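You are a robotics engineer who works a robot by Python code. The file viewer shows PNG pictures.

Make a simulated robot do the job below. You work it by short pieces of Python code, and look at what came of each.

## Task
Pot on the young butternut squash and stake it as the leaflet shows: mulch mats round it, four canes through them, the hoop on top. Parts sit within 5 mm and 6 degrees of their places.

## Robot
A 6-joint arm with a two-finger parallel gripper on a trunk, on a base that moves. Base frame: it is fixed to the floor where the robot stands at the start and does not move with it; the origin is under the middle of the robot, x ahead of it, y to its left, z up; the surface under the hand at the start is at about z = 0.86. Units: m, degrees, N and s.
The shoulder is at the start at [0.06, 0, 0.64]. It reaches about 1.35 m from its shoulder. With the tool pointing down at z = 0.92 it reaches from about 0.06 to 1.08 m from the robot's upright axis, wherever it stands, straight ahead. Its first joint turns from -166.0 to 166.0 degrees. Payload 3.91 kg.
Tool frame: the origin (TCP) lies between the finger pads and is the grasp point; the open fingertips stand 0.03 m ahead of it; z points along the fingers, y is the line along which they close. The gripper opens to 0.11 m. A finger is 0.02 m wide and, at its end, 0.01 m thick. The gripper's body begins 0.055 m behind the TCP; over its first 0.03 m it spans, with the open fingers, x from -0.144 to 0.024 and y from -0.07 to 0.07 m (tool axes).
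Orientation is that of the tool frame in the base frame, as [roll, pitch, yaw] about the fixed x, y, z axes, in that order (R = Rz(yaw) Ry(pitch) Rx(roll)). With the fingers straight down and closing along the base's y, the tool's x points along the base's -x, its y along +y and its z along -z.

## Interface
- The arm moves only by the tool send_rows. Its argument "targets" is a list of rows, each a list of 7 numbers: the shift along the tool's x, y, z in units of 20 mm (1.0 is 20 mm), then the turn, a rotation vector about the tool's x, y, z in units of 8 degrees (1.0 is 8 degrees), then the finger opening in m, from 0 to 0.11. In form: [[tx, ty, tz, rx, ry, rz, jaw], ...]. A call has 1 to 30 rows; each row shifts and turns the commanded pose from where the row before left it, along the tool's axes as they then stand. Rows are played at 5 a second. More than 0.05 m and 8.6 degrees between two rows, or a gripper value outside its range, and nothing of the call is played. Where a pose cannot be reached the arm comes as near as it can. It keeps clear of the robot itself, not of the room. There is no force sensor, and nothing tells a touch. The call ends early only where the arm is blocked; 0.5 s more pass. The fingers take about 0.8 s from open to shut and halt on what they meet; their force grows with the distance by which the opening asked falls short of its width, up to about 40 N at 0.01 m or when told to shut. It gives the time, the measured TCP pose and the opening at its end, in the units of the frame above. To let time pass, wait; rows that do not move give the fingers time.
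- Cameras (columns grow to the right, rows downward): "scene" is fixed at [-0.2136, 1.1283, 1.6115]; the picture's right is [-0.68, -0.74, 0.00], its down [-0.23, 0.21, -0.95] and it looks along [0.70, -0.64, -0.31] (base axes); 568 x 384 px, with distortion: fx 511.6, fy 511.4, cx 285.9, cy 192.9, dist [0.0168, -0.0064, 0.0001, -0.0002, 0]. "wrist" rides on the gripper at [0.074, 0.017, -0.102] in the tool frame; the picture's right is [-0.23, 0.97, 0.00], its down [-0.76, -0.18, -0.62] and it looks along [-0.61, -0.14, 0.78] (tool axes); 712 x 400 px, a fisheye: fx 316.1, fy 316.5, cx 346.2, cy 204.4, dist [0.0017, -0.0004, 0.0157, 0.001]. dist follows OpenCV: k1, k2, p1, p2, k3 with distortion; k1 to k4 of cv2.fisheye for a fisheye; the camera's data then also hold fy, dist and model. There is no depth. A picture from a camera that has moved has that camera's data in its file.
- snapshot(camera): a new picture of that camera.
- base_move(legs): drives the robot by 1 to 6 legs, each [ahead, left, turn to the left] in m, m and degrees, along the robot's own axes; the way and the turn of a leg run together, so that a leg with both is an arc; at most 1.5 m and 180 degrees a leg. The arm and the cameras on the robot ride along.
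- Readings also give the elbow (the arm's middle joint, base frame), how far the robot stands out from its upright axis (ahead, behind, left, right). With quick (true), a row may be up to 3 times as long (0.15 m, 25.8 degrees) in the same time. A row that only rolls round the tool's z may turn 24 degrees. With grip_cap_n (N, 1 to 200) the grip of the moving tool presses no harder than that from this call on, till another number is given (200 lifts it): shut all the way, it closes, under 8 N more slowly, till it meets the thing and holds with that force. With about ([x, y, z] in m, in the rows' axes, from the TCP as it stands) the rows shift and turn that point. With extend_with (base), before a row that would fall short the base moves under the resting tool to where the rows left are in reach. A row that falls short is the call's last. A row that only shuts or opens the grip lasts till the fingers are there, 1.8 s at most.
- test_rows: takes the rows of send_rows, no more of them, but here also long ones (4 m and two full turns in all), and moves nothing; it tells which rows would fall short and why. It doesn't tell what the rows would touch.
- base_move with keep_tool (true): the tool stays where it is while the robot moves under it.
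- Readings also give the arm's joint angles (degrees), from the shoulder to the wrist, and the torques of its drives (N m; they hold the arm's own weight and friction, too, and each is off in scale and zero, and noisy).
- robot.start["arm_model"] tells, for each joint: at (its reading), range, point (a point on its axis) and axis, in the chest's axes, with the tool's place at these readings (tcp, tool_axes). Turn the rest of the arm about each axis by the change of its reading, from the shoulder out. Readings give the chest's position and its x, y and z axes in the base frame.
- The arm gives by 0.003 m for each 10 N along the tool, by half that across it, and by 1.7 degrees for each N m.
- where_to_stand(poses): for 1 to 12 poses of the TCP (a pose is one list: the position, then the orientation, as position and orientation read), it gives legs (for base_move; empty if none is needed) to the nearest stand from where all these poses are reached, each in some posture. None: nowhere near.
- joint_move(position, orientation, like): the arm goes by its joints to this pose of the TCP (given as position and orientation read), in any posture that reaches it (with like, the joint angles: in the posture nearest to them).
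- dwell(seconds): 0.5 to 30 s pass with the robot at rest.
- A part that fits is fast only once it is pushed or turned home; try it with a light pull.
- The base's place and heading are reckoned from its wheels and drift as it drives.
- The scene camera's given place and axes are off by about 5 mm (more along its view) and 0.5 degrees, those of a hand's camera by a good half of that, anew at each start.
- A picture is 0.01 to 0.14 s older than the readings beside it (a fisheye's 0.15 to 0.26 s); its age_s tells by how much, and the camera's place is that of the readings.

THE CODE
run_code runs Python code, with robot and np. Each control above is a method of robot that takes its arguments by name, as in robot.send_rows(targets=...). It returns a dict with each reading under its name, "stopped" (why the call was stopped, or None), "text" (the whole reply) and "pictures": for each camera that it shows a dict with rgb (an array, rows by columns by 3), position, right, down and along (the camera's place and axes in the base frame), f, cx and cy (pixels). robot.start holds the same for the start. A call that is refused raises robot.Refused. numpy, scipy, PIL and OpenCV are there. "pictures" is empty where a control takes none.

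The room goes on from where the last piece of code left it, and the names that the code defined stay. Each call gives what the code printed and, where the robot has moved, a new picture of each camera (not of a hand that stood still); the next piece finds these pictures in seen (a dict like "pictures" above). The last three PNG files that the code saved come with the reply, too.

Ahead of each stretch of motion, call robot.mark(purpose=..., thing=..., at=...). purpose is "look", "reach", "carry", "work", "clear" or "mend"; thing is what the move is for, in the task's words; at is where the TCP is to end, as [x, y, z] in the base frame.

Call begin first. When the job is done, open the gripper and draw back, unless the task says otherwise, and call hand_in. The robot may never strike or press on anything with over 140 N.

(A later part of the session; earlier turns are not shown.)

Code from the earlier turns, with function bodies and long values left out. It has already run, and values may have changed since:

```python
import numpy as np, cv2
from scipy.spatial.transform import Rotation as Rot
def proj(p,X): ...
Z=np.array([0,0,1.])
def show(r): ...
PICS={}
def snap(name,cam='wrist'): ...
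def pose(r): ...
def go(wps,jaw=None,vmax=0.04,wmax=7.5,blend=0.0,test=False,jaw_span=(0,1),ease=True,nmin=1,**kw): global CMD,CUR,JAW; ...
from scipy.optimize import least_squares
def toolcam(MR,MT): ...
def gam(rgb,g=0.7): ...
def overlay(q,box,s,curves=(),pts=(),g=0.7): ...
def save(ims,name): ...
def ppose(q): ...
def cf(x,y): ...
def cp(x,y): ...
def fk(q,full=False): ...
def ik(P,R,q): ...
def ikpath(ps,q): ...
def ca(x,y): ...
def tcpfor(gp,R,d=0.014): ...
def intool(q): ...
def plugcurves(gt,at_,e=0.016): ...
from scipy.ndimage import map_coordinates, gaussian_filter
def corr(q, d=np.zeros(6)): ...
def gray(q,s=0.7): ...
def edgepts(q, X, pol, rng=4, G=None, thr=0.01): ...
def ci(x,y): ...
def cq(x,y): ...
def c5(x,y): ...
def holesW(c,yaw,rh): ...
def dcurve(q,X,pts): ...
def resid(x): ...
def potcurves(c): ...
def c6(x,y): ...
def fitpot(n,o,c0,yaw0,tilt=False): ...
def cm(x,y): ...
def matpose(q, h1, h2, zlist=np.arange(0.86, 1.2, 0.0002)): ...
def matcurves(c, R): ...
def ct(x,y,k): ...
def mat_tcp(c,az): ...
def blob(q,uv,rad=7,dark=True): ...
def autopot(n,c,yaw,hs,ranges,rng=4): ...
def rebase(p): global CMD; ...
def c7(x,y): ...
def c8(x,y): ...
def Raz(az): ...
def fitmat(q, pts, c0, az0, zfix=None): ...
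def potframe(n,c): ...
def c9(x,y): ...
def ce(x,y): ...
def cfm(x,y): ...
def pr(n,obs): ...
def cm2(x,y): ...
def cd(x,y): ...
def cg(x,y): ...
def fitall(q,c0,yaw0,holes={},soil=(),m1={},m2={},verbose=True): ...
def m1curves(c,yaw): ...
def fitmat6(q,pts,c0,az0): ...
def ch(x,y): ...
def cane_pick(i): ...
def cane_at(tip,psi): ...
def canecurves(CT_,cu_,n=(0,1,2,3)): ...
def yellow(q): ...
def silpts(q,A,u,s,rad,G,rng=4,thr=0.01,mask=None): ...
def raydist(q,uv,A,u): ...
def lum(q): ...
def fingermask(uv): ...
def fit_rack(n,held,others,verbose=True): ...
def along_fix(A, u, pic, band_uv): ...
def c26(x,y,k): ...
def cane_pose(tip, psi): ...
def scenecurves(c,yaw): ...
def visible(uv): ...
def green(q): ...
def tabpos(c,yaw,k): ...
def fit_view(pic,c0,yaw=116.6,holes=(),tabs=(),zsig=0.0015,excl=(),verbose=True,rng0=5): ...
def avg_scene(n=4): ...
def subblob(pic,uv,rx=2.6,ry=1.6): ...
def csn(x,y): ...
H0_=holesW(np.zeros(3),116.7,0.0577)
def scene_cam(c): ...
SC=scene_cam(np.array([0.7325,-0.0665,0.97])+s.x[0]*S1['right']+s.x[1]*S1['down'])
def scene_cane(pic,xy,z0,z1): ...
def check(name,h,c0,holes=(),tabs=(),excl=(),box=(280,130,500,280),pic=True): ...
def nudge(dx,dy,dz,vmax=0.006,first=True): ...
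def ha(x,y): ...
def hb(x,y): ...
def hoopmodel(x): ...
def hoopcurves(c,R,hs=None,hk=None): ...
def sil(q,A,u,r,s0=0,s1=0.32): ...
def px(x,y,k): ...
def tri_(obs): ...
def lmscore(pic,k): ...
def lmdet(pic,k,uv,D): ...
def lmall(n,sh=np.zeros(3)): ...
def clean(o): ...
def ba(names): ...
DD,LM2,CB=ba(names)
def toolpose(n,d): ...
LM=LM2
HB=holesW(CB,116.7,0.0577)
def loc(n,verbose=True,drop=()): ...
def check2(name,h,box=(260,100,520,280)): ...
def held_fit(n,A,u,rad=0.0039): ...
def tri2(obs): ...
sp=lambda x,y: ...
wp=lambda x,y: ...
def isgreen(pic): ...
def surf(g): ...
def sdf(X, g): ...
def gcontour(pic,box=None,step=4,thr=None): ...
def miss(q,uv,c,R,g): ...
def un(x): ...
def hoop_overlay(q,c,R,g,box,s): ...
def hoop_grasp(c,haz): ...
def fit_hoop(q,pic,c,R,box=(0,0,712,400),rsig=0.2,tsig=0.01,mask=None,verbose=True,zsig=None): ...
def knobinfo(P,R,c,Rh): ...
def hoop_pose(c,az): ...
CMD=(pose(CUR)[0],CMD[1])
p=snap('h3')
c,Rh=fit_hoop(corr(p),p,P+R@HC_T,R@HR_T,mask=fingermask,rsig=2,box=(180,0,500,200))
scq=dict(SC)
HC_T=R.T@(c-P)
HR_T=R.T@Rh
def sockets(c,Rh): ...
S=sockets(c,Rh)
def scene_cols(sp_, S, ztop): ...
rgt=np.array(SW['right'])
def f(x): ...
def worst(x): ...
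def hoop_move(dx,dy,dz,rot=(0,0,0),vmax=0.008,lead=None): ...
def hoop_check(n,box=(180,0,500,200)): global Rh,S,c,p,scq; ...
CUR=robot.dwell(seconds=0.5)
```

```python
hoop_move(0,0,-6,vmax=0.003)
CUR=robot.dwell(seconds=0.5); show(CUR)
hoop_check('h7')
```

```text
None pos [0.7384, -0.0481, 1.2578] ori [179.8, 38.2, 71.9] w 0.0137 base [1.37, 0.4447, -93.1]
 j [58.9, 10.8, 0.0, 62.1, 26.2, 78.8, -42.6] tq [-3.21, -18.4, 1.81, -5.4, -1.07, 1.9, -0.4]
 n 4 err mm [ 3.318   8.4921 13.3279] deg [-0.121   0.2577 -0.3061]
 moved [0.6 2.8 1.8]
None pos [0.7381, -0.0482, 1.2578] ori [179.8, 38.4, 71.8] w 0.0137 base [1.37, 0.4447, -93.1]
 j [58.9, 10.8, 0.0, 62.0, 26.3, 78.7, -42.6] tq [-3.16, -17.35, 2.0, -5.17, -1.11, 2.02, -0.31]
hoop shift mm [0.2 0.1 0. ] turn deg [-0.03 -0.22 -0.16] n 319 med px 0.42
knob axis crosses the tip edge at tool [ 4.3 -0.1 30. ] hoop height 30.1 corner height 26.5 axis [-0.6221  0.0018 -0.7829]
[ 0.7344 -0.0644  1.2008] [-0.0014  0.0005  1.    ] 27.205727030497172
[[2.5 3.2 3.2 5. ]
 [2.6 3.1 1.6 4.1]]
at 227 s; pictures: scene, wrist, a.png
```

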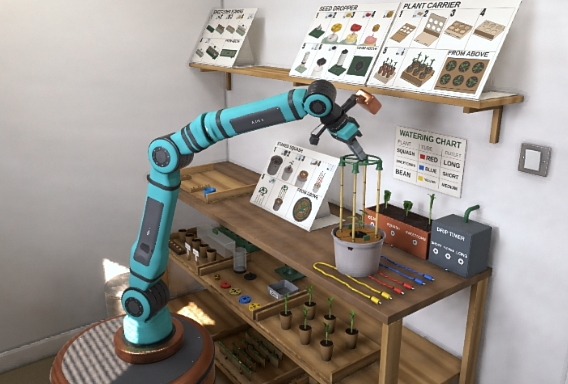

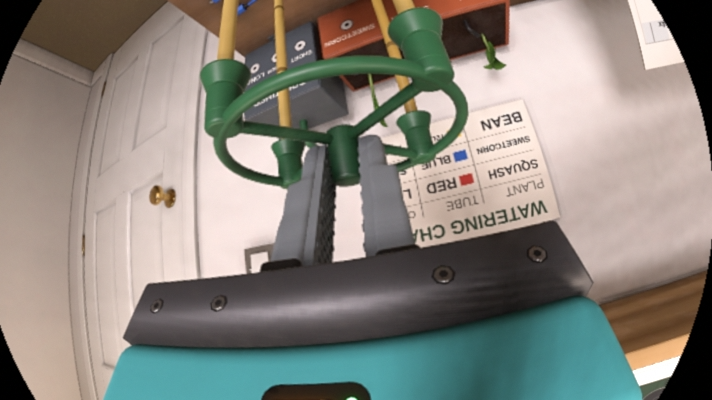

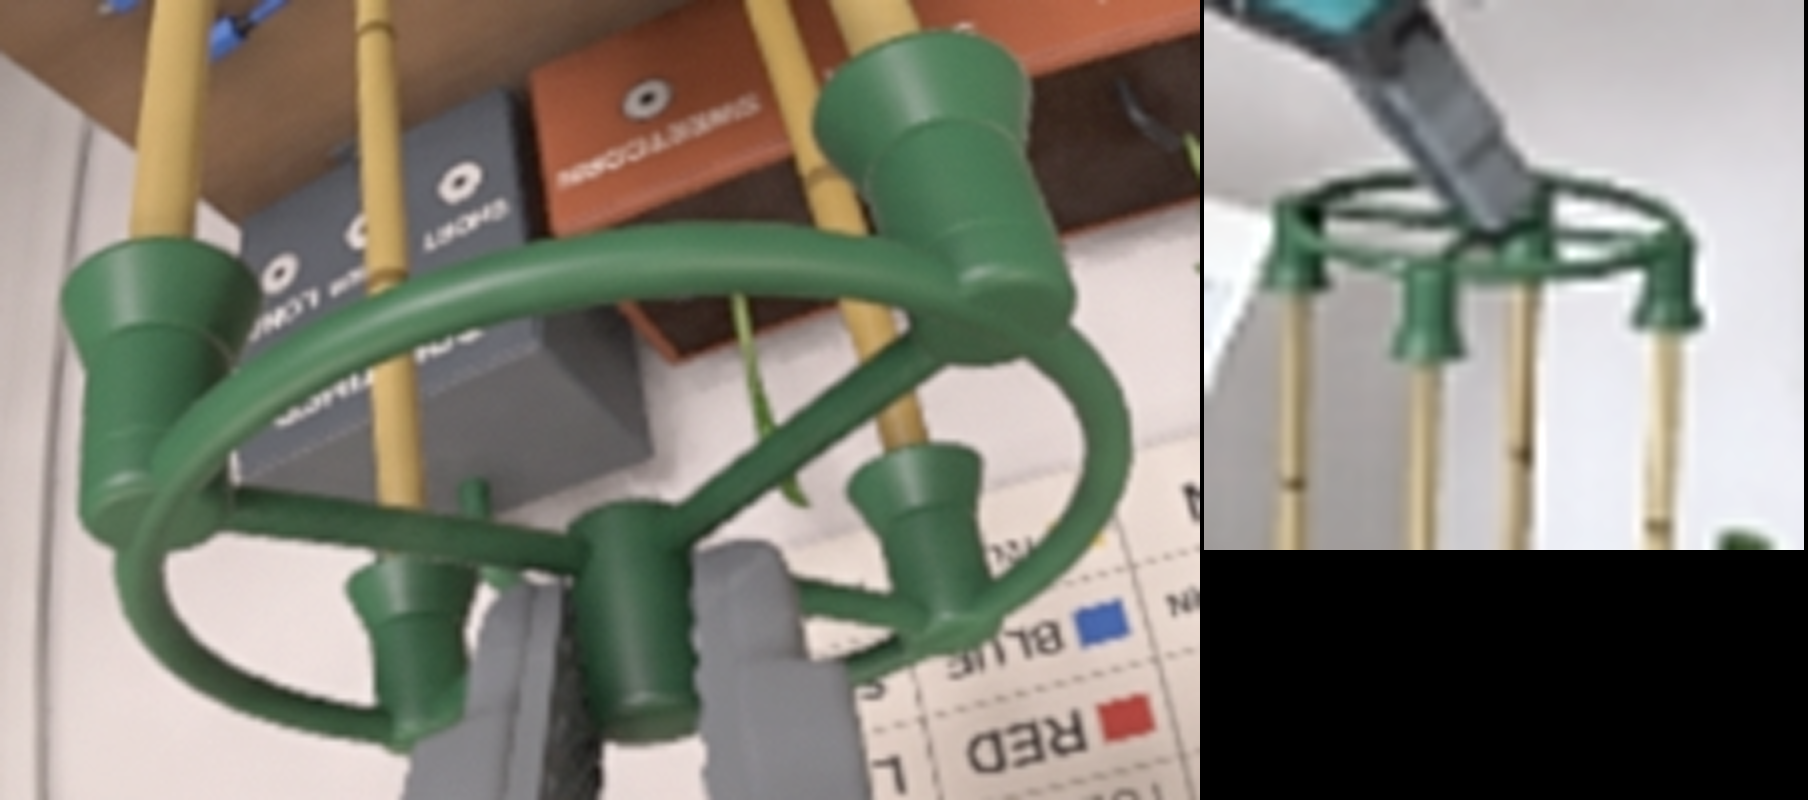

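```python
robot.mark(purpose='work',thing='hoop, light pull to try the fit',at=[0.738,-0.051,1.259])
hoop_move(0,0,12,vmax=0.004)
CUR=robot.dwell(seconds=0.5); show(CUR)
hoop_check('h8')
ims=[cv2.resize(gam(PICS[n]['rgb'],0.8)[0:130,260:420],None,fx=5,fy=5,interpolation=cv2.INTER_CUBIC) for n in('h7','h8')]
save(ims,'b.png')
save([overlay(PICS[n+'_s'],(330,145,395,255),9,g=0.9) for n in('h7','h8')],'c.png')
```

```text
None pos [0.7383, -0.052, 1.2568] ori [179.6, 37.7, 72.0] w 0.0139 base [1.37, 0.4447, -93.1]
 j [58.7, 11.0, 0.0, 61.3, 25.8, 79.5, -42.2] tq [-3.27, -33.77, 1.74, -17.76, 0.39, -0.74, -0.26]
 n 5 err mm [3.218  4.5921 0.3279] deg [ 0.3058 -0.0462 -0.0824]
 moved [ 0.2 -3.8 -1. ]
None pos [0.7382, -0.0517, 1.2569] ori [179.7, 37.8, 72.1] w 0.0139 base [1.37, 0.4447, -93.1]
 j [58.7, 11.0, 0.0, 61.3, 25.9, 79.5, -42.2] tq [-2.7, -33.69, 1.88, -17.6, 0.32, -0.76, -0.21]
hoop shift mm [0.1 0.2 0. ] turn deg [ 0.1  -0.26 -0.22] n 315 med px 0.43
knob axis crosses the tip edge at tool [ 4.4 -0.2 30. ] hoop height 30.1 corner height 26.6 axis [-0.6237  0.0029 -0.7817]
[ 0.7338 -0.0661  1.2015] [-0.0039 -0.0119  0.9999] 27.17973869734135
[[2.9 2.9 2.6 4.2]
 [2.4 2.6 1.9 3.6]]
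at 229 s; pictures: scene, wrist, a.png, b.png, c.png
```

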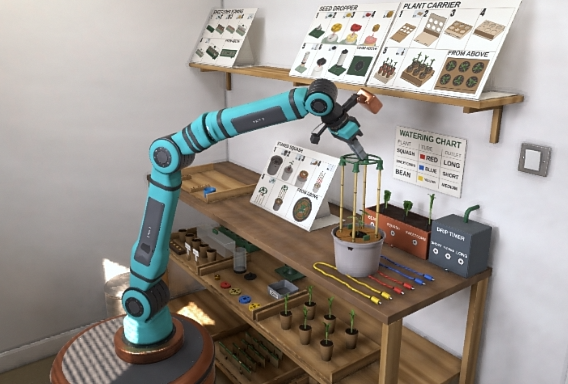

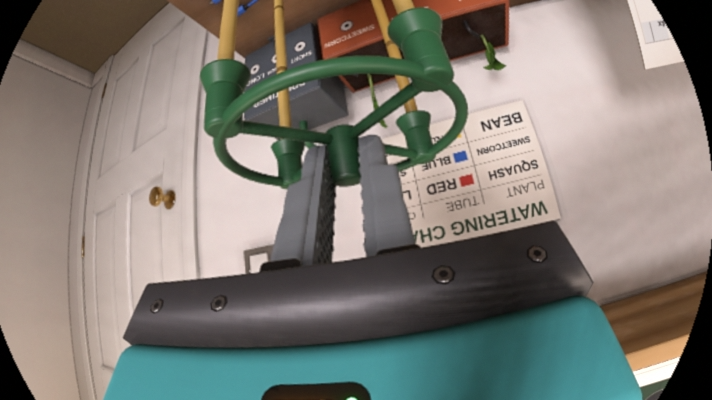

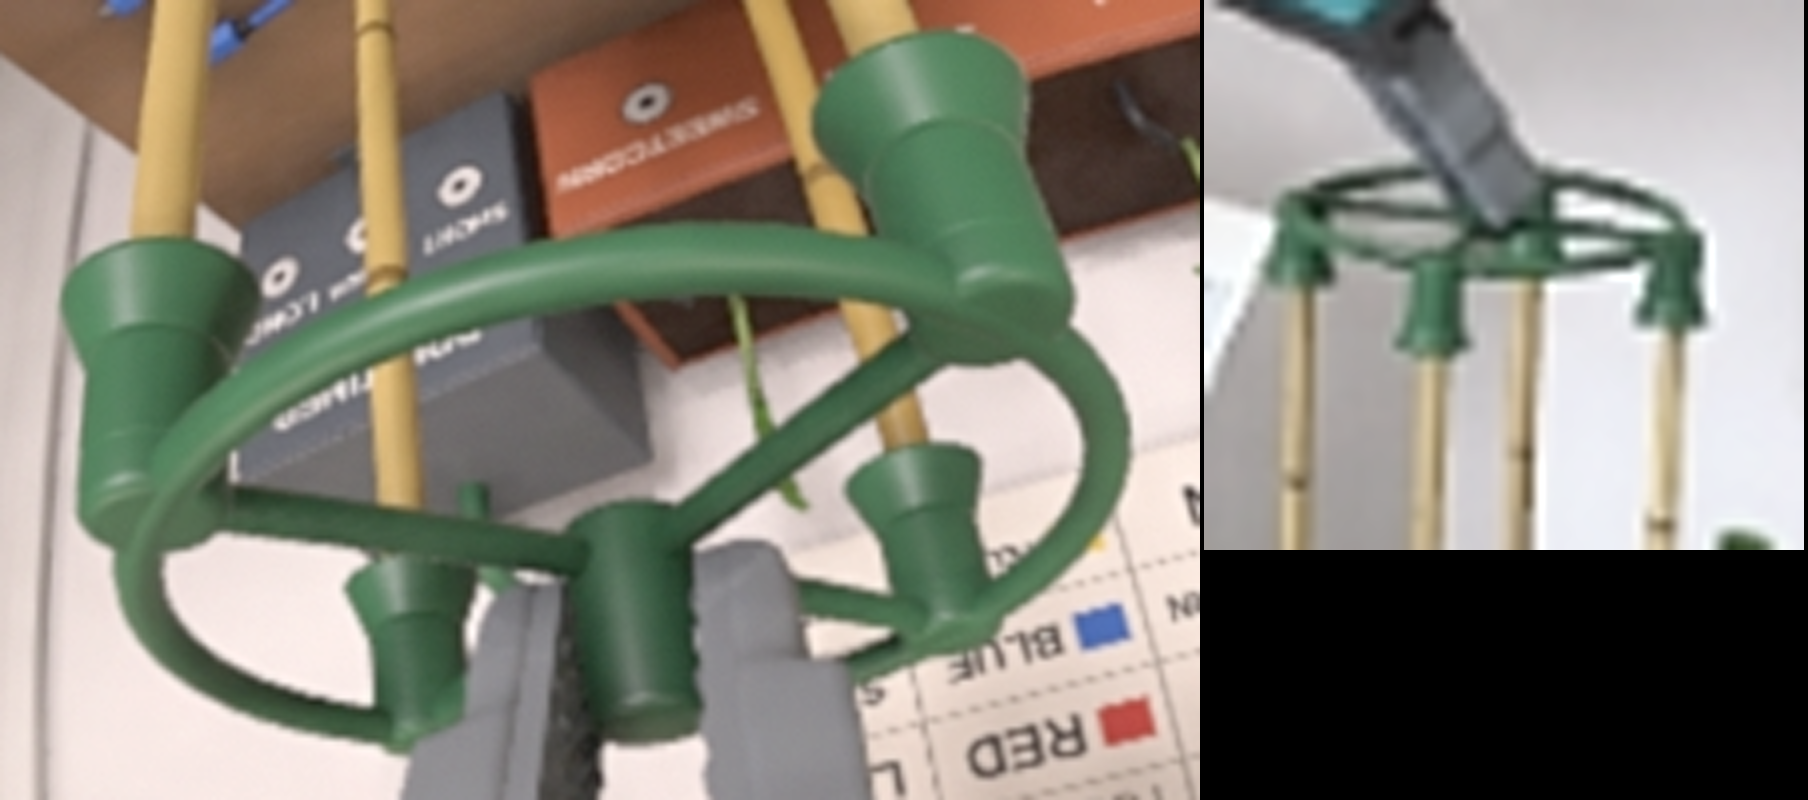

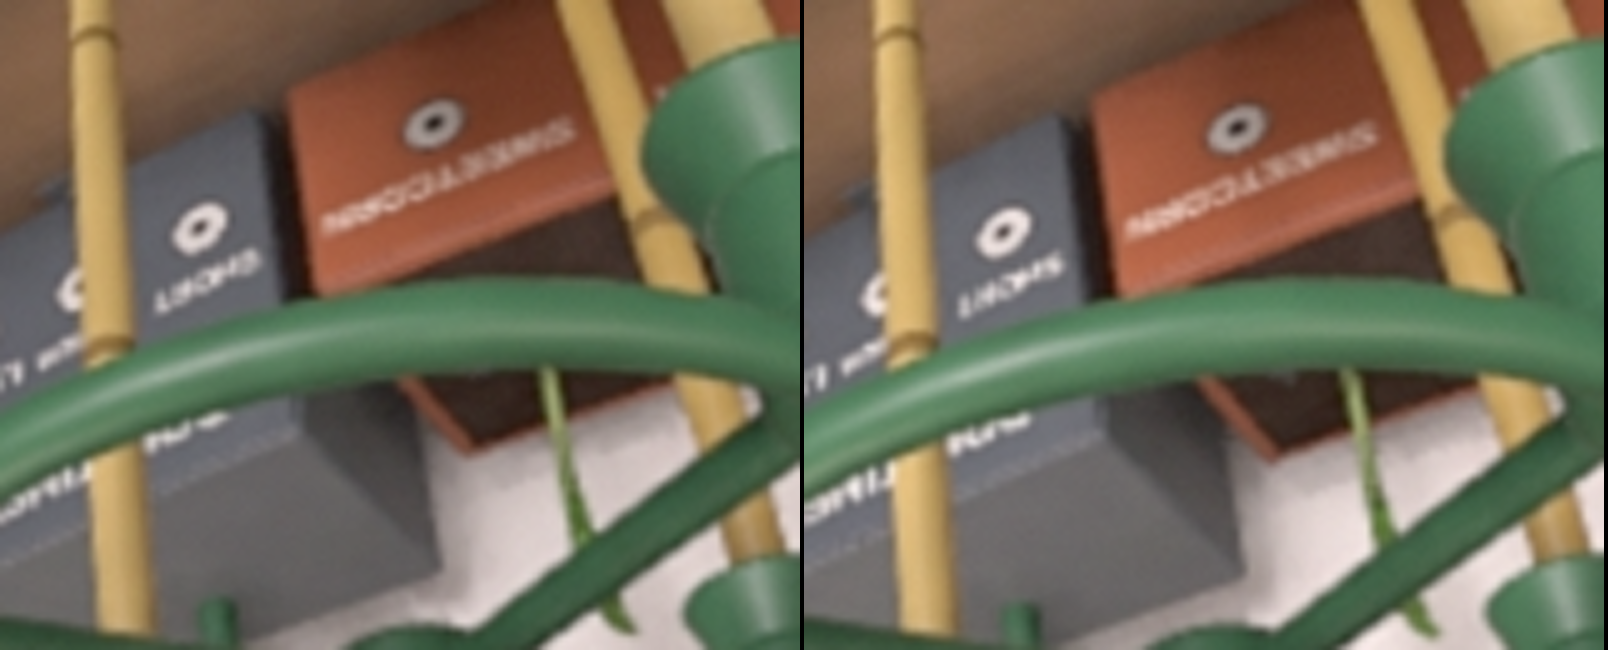

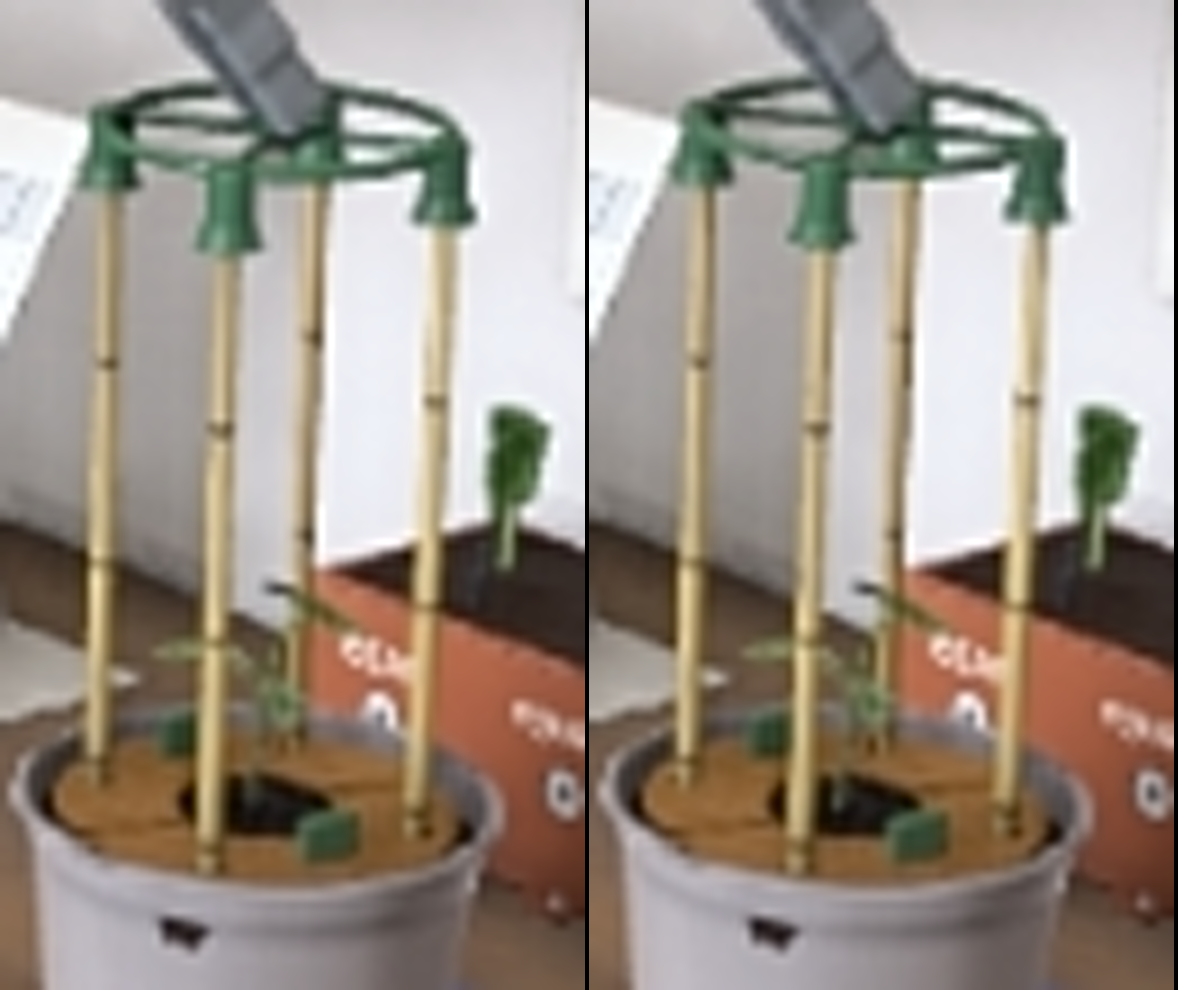

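```python
print(list(PICS.keys()))
import os,glob
print(glob.glob('*.png'))
```

```text
['pot0', 'st0', 'leaf', 'tray0', 'plant1', 'plant2', 'tmp', 'plant3', 'plant4', 'pot1', 'pot1b', 'fall1', 'sc_fall', 'fall2', 'fall3', 'fall4', 'fall5', 'fall6', 'ins1', 'ins2', 'ins3', 'pot2', 'firm1', 'firm2', 'mat1a', 'mat1b', 'mat1c', 'mat1d', 'mat1e', 'mat1f', 'mat1g', 'mat1h', 'mat2a', 'mat2b', 'mat2c', 'mat2d', 'mat2e', 'mat2f', 'mat2g', 'mat2h', 'mat2i', 'mat2j', 'pot3', 'c0a', 'c0b', 'c0c', 'c0d', 'c0e', 'c0f', 'sc', 'c0g', 'c0g_s', 'c0h', 'c0h_s', 'c0i', 'c0i_s', 'c0j', 'c0j_s', 'c0k', 'c0k_s', 'c0l', 'c0l_s', 'c0m', 'c0m_s', 'c0n', 'c0o', 'c0o_s', 'pot4', 'pot4_s', 'sc1', 'c1a', 'c1b', 'c1c', 'c1d', 'c1d_s', 'c1e', 'c1e_s', 'c1f', 'c1f_s', 'c1g', 'c1g_s', 'c1h', 'c2a', 'c2b', 'c2c', 'c2d', 'c2d_s', 'c2e', 'c2e_s', 'c2f', 'c2f_s', 'c2g', 'c2g_s', 'c2h', 'c2h_s', 'c2i', 'c3a', 'c3b', 'c3c', 'c3d', 'c3d_s', 'c3e', 'c3e_s', 'c3f', 'c3f_s', 'c3g', 'h0', 'four_s', 'h1', 'h1b', 'h1c', 'h2', 'h3', 'h3_s', 'h4', 'h4_s', 'h5', 'h5_s', 'h6', 'h6_s', 'h7', 'h7_s', 'h8', 'h8_s']
['a.png', 'c.png', 'b.png']
at 229 s; pictures: none, as the robot has not moved
```

```python
save([cv2.resize(PICS['leaf']['rgb'],None,fx=2.5,fy=2.5,interpolation=cv2.INTER_CUBIC)],'a.png')
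```

```text
at 229 s; pictures: a.png
```

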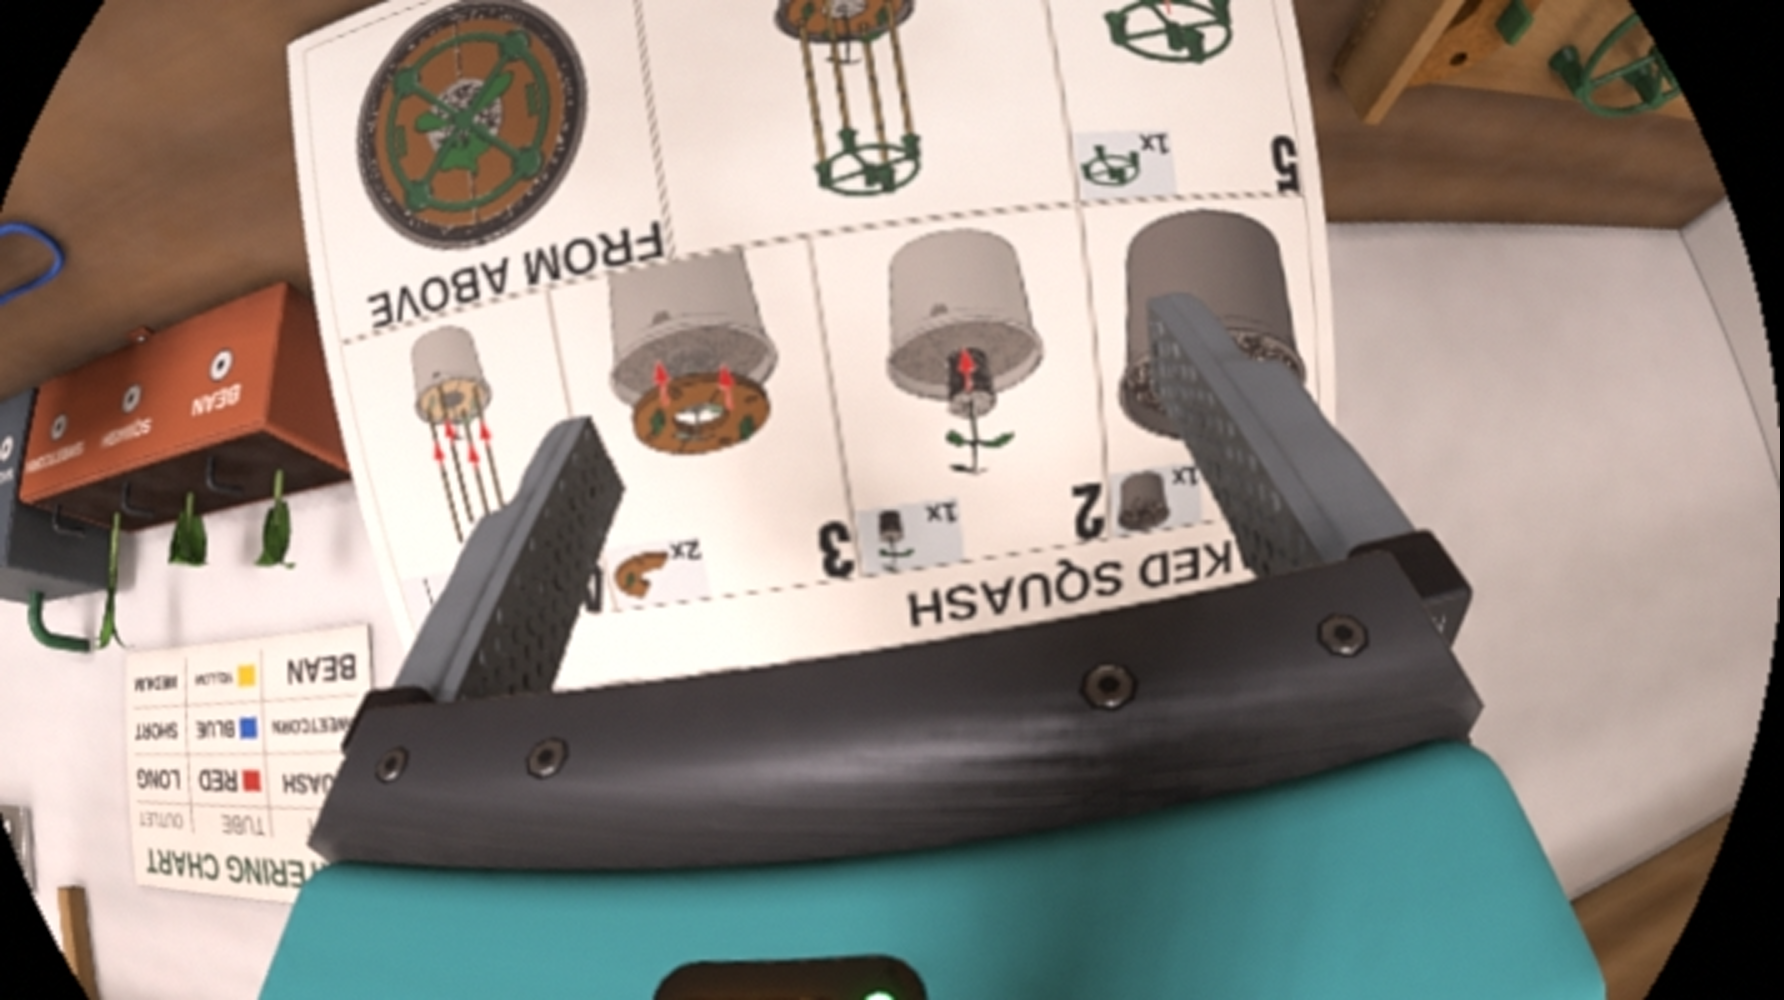

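```python
hoop_move(0,0,3.5,vmax=0.003)
CUR=robot.dwell(seconds=0.5); show(CUR)
hoop_check('h9')
ims=[cv2.resize(gam(PICS[n]['rgb'],0.8)[0:130,260:420],None,fx=5,fy=5,interpolation=cv2.INTER_CUBIC) for n in('h7','h9')]
save(ims,'a.png')
save([overlay(PICS[n+'_s'],(330,145,395,255),9,g=0.9) for n in('h7','h9')],'c.png')
```

```text
None pos [0.7368, -0.0515, 1.2626] ori [179.6, 37.8, 71.9] w 0.0139 base [1.37, 0.4447, -93.1]
 j [58.7, 11.3, 0.0, 60.4, 25.8, 80.0, -42.0] tq [-3.12, -33.58, 1.76, -17.32, 0.33, -0.56, -0.18]
 n 3 err mm [1.718  5.0921 2.6279] deg [ 0.2107 -0.0156 -0.1825]
 moved [-1.4  0.2  5.7]
None pos [0.7367, -0.0516, 1.2625] ori [179.7, 38.0, 72.2] w 0.0139 base [1.37, 0.4447, -93.1]
 j [58.7, 11.3, 0.0, 60.4, 25.8, 80.0, -42.0] tq [-3.36, -33.44, 2.63, -18.04, 0.3, -0.65, -0.2]
hoop shift mm [0.1 0.2 0.1] turn deg [-0.01 -0.29 -0.14] n 319 med px 0.42
knob axis crosses the tip edge at tool [ 4.4 -0.3 30. ] hoop height 30.0 corner height 26.5 axis [-0.6229  0.0012 -0.7823]
[ 0.7321 -0.0679  1.2083] [-0.0066 -0.0096  0.9999] 27.21864204885103
[[ 0.2  0.2  0.6  1.7]
 [ 0.5  2.3 -0.4  1.6]]
at 231 s; pictures: scene, wrist, a.png, c.png
```

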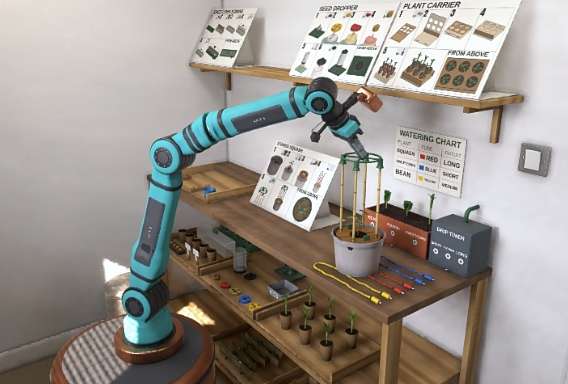

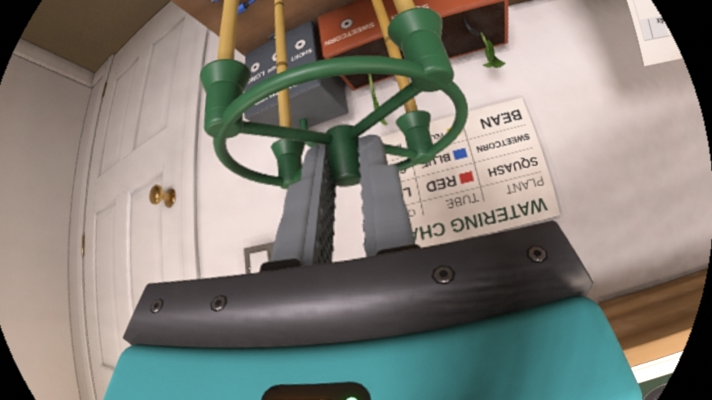

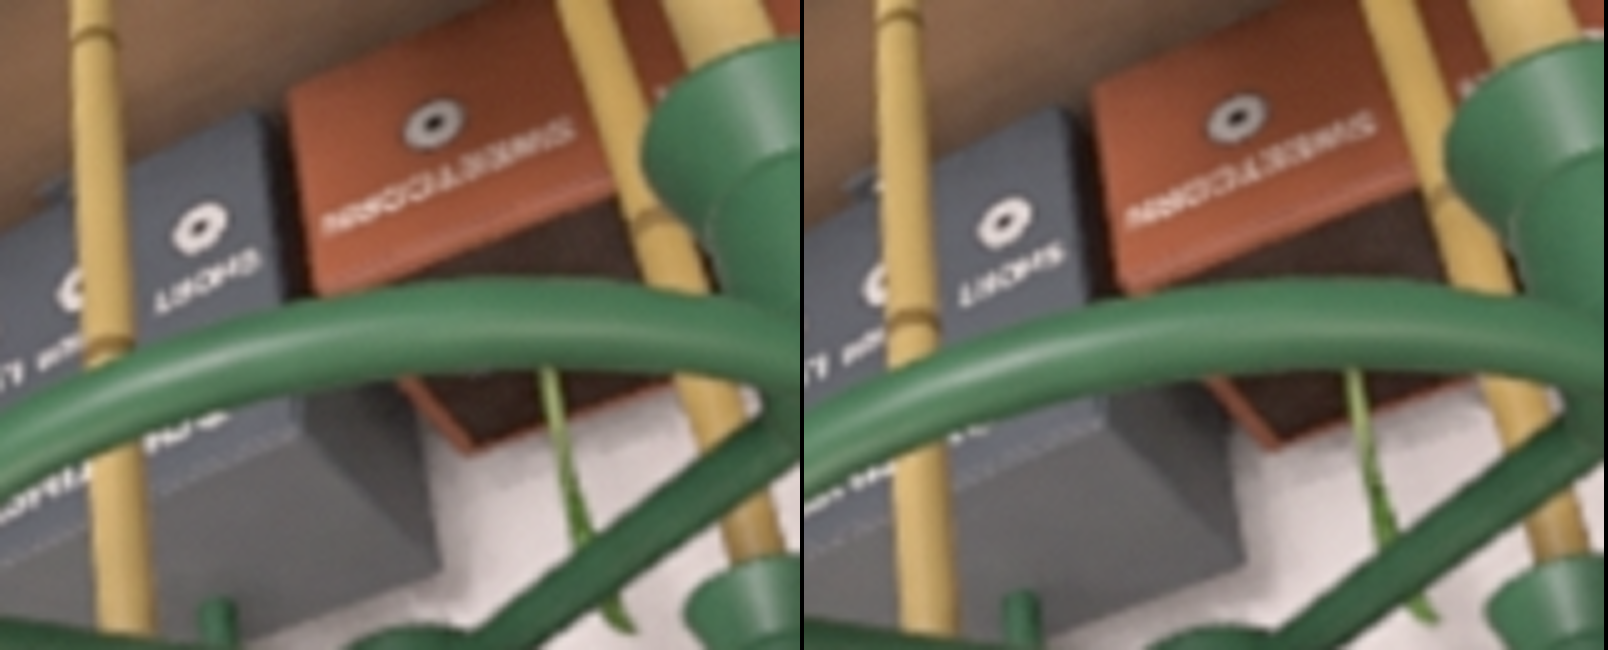

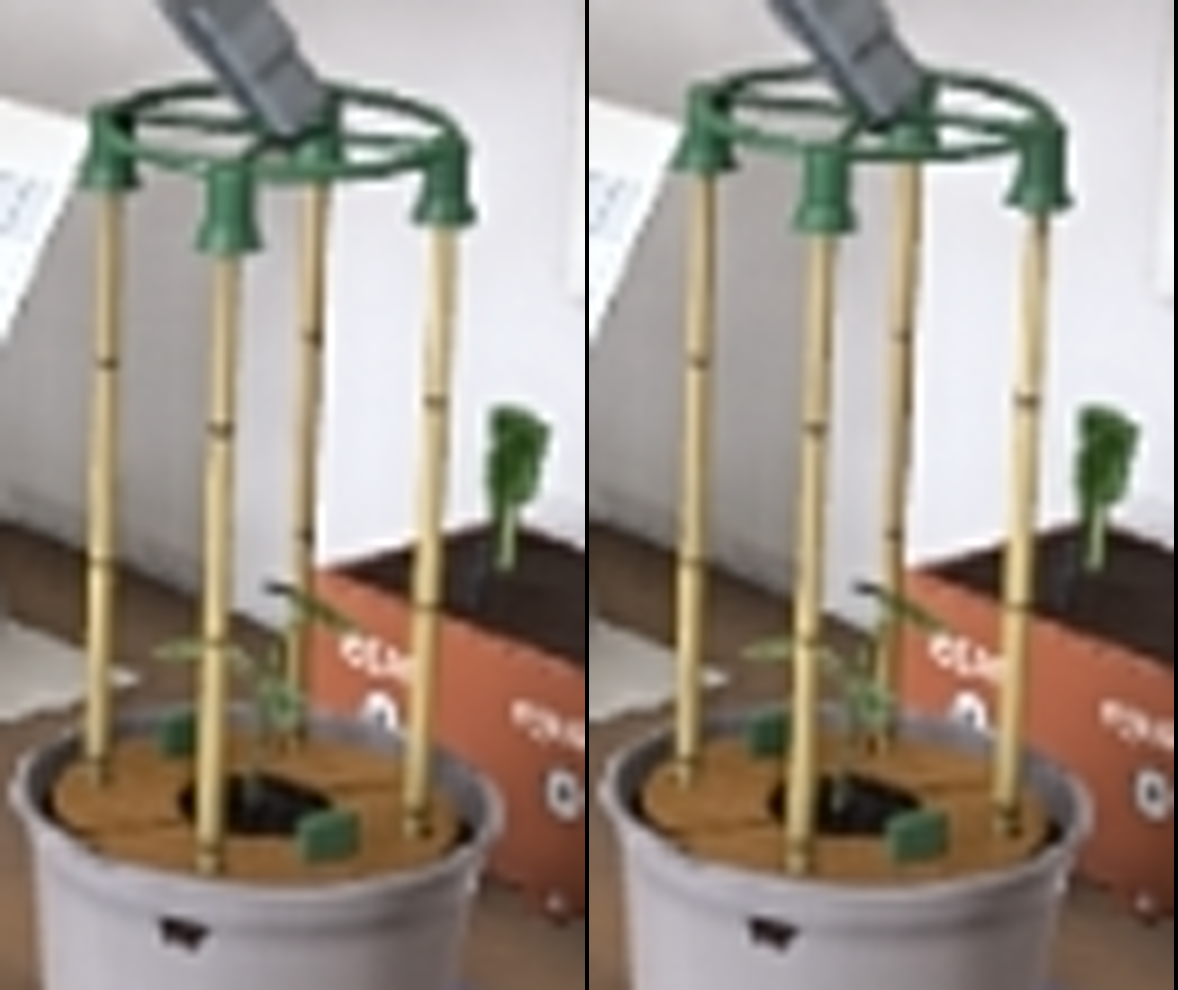

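```python
def loc_free(n,ks=('g1','g2','g3','t1','b1','b2')):
    pic=PICS[n]; q=corr(pic); ob={}
    for k in ks:
        uv=proj(q,[LM[k]])[0]; r=lmdet(pic,k,uv,np.linalg.norm(LM[k]-q['position']))
        if r is not None: ob[k]=r; 
    print(n,' '.join('%s(%.1f,%.1f|%d)'%(k,*(v[0]-proj(q,[LM[k]])[0]),v[1]) for k,v in ob.items()))
    return ob
for n in('h5','h6','h7','h8','h9'): loc_free(n)
# lean of each cane in the scene picture
def scene_lean(sp_,zs=np.arange(0.03,0.222,0.0033)):
    a=sp_['rgb'].astype(float); F=(a[...,0]+a[...,1])/2-a[...,2]; F=a[...,1]-0.85*a[...,2]; out=[]
    for h in range(4):
        uv=proj(SC,H0_[h]+np.outer(zs,Z)); o=[]
        for z,k in zip(zs,uv):
            x0=k[0]+0.4; row=int(round(k[1]))
            for it in range(4):
                s=x0+np.arange(-3,3.01,0.25); v=map_coordinates(F,[np.full(len(s),row),s],order=1); v=np.clip(v-(max(v[0],v[-1])*0.75+0.25*v.max()),0,None)
                if v.sum()<=0: break
                x0=(v*s).sum()/v.sum()
            else: o.append((z,(x0-k[0])*((H0_[h]-SC['position'])@SC['along'])/511.6*1000))
        o=np.array(o); s=least_squares(lambda x:x[0]+x[1]*o[:,0]/0.24-o[:,1],[0,0],loss='soft_l1',f_scale=0.3); out.append(s.x)
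    return np.array(out).T
for n in('four_s','h5_s','h7_s','h8_s','h9_s'): print(n,'base / top-minus-base mm',np.round(scene_lean(PICS[n]),1).tolist())
```

```text
h5 g1(-0.2,-0.0|214) g2(-2.4,1.2|109) g3(-0.1,-0.2|223) t1(0.2,-0.5|224)
h6 g1(0.1,0.1|221) g2(-2.2,1.1|107) g3(0.0,-0.0|231) t1(0.1,-0.3|223)
h7 g1(1.0,-0.3|220) g2(-1.1,0.8|111) g3(1.1,-0.2|231) t1(1.2,-0.4|222)
h8 g1(0.8,-0.5|218) g2(-1.4,0.6|110) g3(0.8,-0.6|224) t1(0.8,-0.7|223)
h9 g1(1.1,1.0|214) g2(-1.2,2.3|107) g3(1.2,1.1|221) t1(1.3,1.1|227)
four_s base / top-minus-base mm [[1.3, 0.9, 0.3, 0.9], [1.0, 4.5, -4.3, 1.5]]
h5_s base / top-minus-base mm [[1.2, -0.6, -0.2, 0.8], [0.1, 0.7, -2.0, 0.9]]
h7_s base / top-minus-base mm [[0.1, -0.4, -0.5, 1.0], [-2.4, -2.4, -2.8, -2.3]]
h8_s base / top-minus-base mm [[0.7, -0.2, -0.7, 1.2], [-0.7, -1.2, -1.8, -1.1]]
h9_s base / top-minus-base mm [[0.6, -0.2, -0.1, 1.2], [-0.8, -1.3, -1.9, -1.1]]
at 231 s; pictures: none, as the robot has not moved
```

```python
def hoop_vs_pot(n):
    pic=PICS[n]; ob={k:v[0] for k,v in loc_free(n,('g1','g3','t1')).items()}; kk=list(ob); X=np.array([LM[k] for k in kk]); U=np.array([ob[k] for k in kk])
    f=lambda d:np.r_[((proj(corr(pic,d),X)-U)/0.25).ravel(),d[:3]/0.0015,d[3:]/np.radians(0.12)]
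    d6=least_squares(f,np.zeros(6),x_scale=1e-3).x; DD[n]=d6; P,R=toolpose(n,d6); q=corr(pic,d6)
    c,Rh=fit_hoop(q,pic,P+R@HC_T,R@HR_T,mask=fingermask,rsig=2,box=(180,0,500,200),verbose=False); S=sockets(c,Rh)
    # cane edges, fitted as lines from the socket down to the soil
    gm=cv2.dilate((isgreen(pic)>0.02).astype(np.uint8),np.ones((7,7),np.uint8))>0; msk=lambda k: 1<k[1]<250 and not gm[int(round(k[1])),int(round(k[0]))]
    x=np.zeros(10)
    def ln(x,h):
        top=S[h]+Rh[:,2]*0.012+np.r_[x[2+2*h:4+2*h],0]; bot=HB[h]+np.r_[x[:2],0]; u=bot-top; return top,u/np.linalg.norm(u)
    for rng in(4,2):
        E={h:silpts(q,*ln(x,h),np.linspace(0.02,0.22,70),0.0039,yellow(pic),rng,0.012,msk) for h in range(4)}
        def f(x):
            res=[]
            for h in range(4):
                if len(E[h]): d,t=raydist(q,E[h],*ln(x,h)); res+=list((d-0.0039)/t*316/0.8)
            return np.r_[res,x[2:]/0.0004,x[:2]/0.002]
        x=least_squares(f,x,x_scale=1e-3,loss='soft_l1',f_scale=1).x
    lat=np.array([0.951,-0.309]); o=(c[:2]-CB[:2])*1000; o2=o-x[:2]*1000
    print('   hoop-pot by landmarks',np.round(o,1),'z',round(c[2],4),'| by cane lines',np.round(o2,1),'lateral %.1f / %.1f'%(o@lat,o2@lat),'scene-right %.1f / %.1f'%(o@rgt[:2],o2@rgt[:2]),'normal',np.round(np.degrees(Rh[:2,2]),2),[len(E[h]) for h in E])
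for n in('h6','h7','h8','h9'): hoop_vs_pot(n)
```

```text
h6 g1(0.1,0.1|221) g3(0.0,-0.0|231) t1(0.1,-0.3|223)
   hoop-pot by landmarks [3.1 1.9] z 1.2016 | by cane lines [2.8 0.6] lateral 2.4 / 2.4 scene-right -3.4 / -2.2 normal [-0.11 -0.1 ] [23, 3, 32, 73]
h7 g1(1.0,-0.3|220) g3(1.1,-0.2|231) t1(1.2,-0.4|222)
   hoop-pot by landmarks [3.3 2.7] z 1.2008 | by cane lines [2.9 1.1] lateral 2.3 / 2.4 scene-right -4.1 / -2.7 normal [-0.05  0.02] [21, 3, 31, 70]
h8 g1(0.8,-0.5|218) g3(0.8,-0.6|224) t1(0.8,-0.7|223)
   hoop-pot by landmarks [2.8 0.7] z 1.202 | by cane lines [ 2.1 -0.9] lateral 2.5 / 2.3 scene-right -2.4 / -0.7 normal [-0.19 -0.67] [23, 3, 32, 71]
h9 g1(1.1,1.0|214) g3(1.2,1.1|221) t1(1.3,1.1|227)
   hoop-pot by landmarks [1.6 0.1] z 1.207 | by cane lines [ 1.2 -1. ] lateral 1.5 / 1.4 scene-right -1.1 / -0.0 normal [-0.38 -0.64] [23, 3, 31, 71]
at 231 s; pictures: none, as the robot has not moved
```

```python
robot.mark(purpose='work',thing='hoop, lift clear and press home again',at=[0.736,-0.051,1.256])
hoop_move(-1.4,0.3,21,rot=(-0.35,0.2,-0.4),vmax=0.007)
CUR=robot.dwell(seconds=0.5); show(CUR)
hoop_check('h10'); print(np.round(scene_lean(PICS['h10_s'],np.arange(0.03,0.24,0.0033)),1))
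```

```text
None pos [0.7362, -0.0518, 1.2826] ori [180.0, 38.1, 71.5] w 0.0139 base [1.37, 0.4447, -93.1]
 j [58.8, 12.4, 0.0, 56.6, 25.5, 82.0, -40.5] tq [-3.36, -34.31, 1.93, -17.2, 0.22, -0.8, -0.13]
 n 5 err mm [2.2204 4.1805 1.7325] deg [ 0.374   0.174  -0.4303]
 moved [-0.5 -0.2 20.1]
None pos [0.7366, -0.0518, 1.2828] ori [179.9, 38.3, 71.5] w 0.0139 base [1.37, 0.4447, -93.1]
 j [58.8, 12.4, 0.0, 56.6, 25.5, 82.0, -40.5] tq [-3.24, -35.22, 1.04, -17.27, 0.2, -0.75, -0.18]
hoop shift mm [ 0.1  0.2 -0. ] turn deg [ 0.14 -0.26 -0.31] n 325 med px 0.43
knob axis crosses the tip edge at tool [ 4.3 -0.2 30. ] hoop height 30.1 corner height 26.6 axis [-0.6241  0.0034 -0.7814]
[ 0.7309 -0.0666  1.2277] [-0.0008 -0.0078  1.    ] 26.49943111369249
[[ 0.8  0.  -0.7  1.9]
 [ 2.3  2.5  2.1  3.1]]
[[ 0.8 -0.2  0.1  1. ]
 [-1.2 -1.1 -2.1 -0.6]]
at 233 s; pictures: scene, wrist, a.png
```

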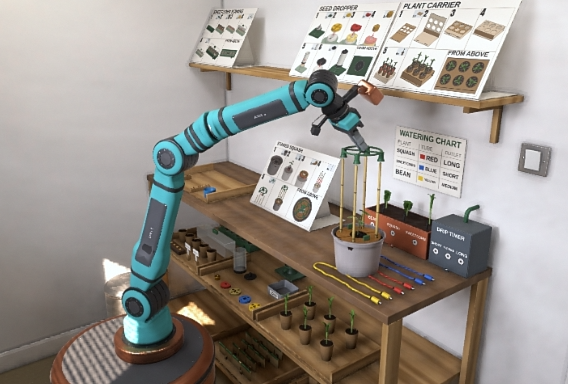

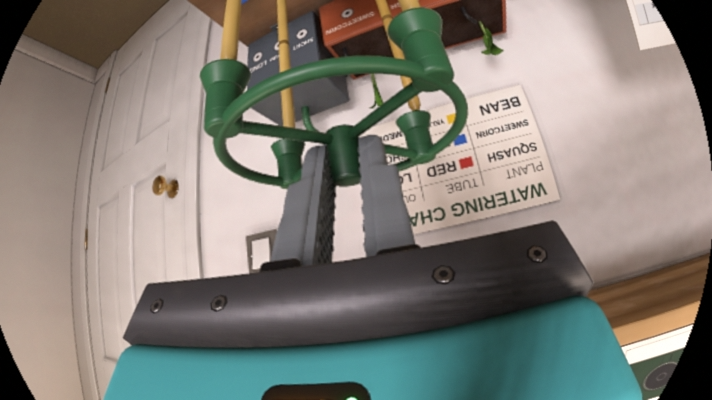

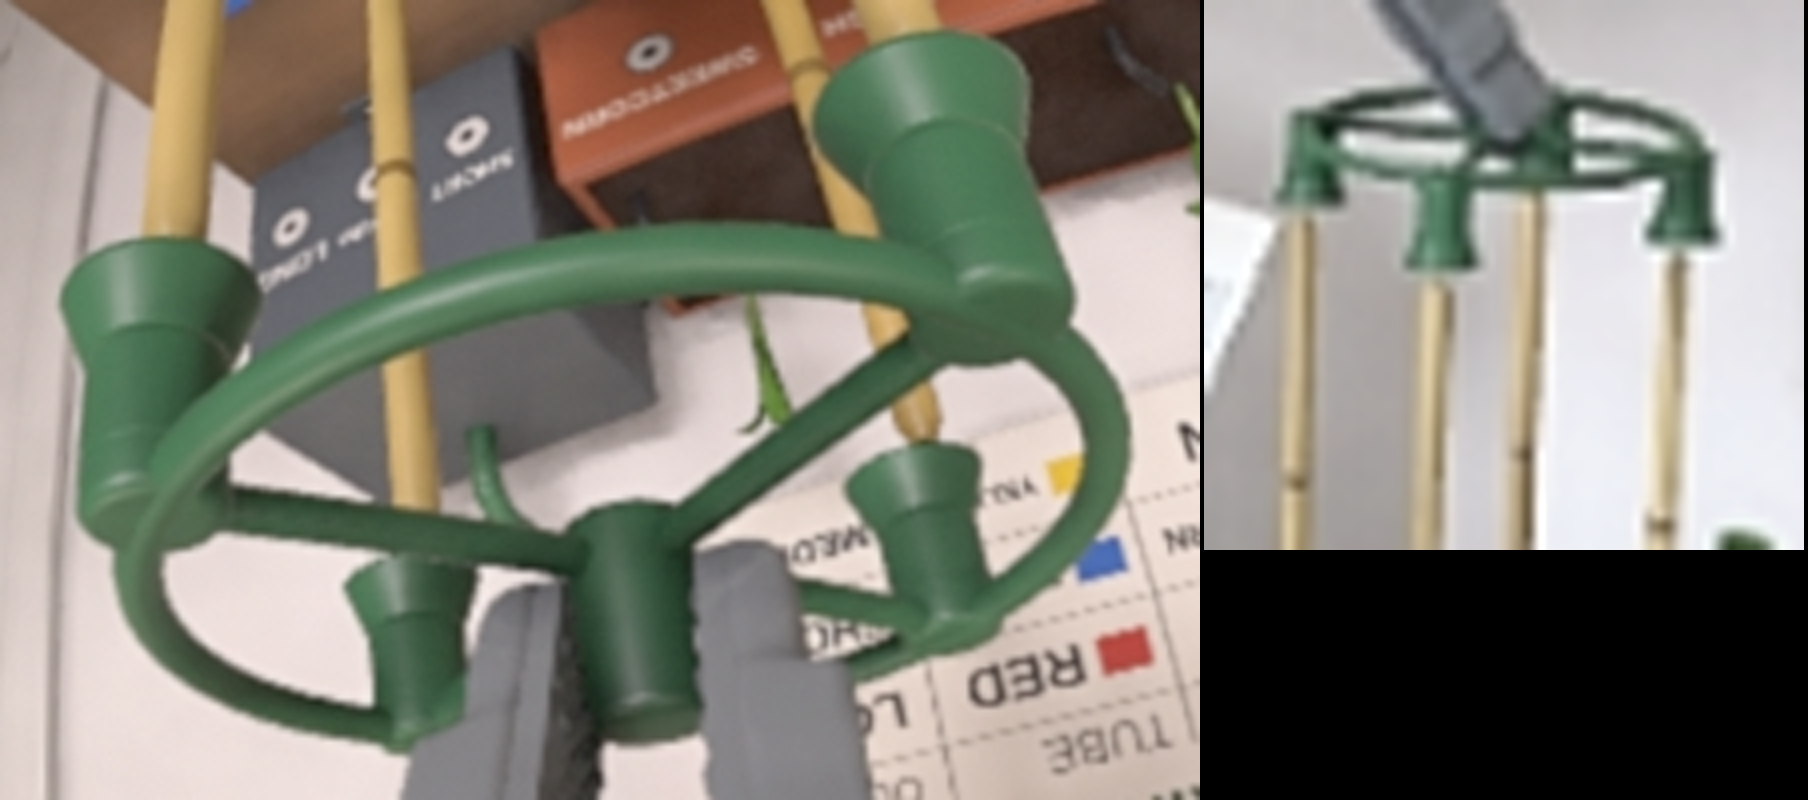

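```python
P,R=CMD; PH=P+[0,0,-0.027]; RH=R.copy()
go([(PH,RH),(PH+[-0.0008,-0.0028,-0.0155],RH)],vmax=0.005,blend=0.3)
CUR=robot.dwell(seconds=0.5); show(CUR)
hoop_check('h11'); print(np.round(scene_lean(PICS['h11_s']),1)); hoop_vs_pot('h11')
```

```text
None pos [0.7387, -0.0494, 1.2557] ori [179.8, 39.4, 71.5] w 0.0137 base [1.37, 0.4447, -93.1]
 j [58.9, 10.5, 0.0, 62.8, 26.7, 77.4, -42.6] tq [-2.64, -6.98, 2.02, 4.95, -2.42, 4.25, -0.37]
 n 11 err mm [ 5.5204  9.3805 17.3325] deg [-0.9095  0.4341 -0.3079]
None pos [0.7385, -0.0495, 1.2556] ori [-179.7, 39.6, 71.7] w 0.0141 base [1.37, 0.4447, -93.1]
 j [58.9, 10.4, 0.0, 63.0, 26.7, 77.0, -42.8] tq [-2.98, -7.2, 2.08, 4.64, -2.44, 4.03, -0.26]
hoop shift mm [0.8 0.7 0.1] turn deg [ 0.62 -1.34 -0.45] n 323 med px 0.41
knob axis crosses the tip edge at tool [ 4.4  0.1 30. ] hoop height 29.9 corner height 26.4 axis [-0.639  -0.0039 -0.7692]
[ 0.7325 -0.0635  1.2011] [-0.0001 -0.002   1.    ] 26.293653931236967
[[3.  2.3 3.3 4.3]
 [2.3 2.6 2.2 3.7]]
[[ 0.3 -0.3 -0.1  1. ]
 [-1.9 -1.9 -1.1 -2.2]]
h11 g1(-0.4,0.2|219) g3(-0.3,-0.1|226) t1(-0.2,-0.2|230)
   hoop-pot by landmarks [2.5 2.4] z 1.2007 | by cane lines [3.3 1.9] lateral 1.7 / 2.5 scene-right -3.5 / -3.6 normal [-0.05 -0.1 ] [23, 3, 29, 69]
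at 236 s; pictures: scene, wrist, a.png
```

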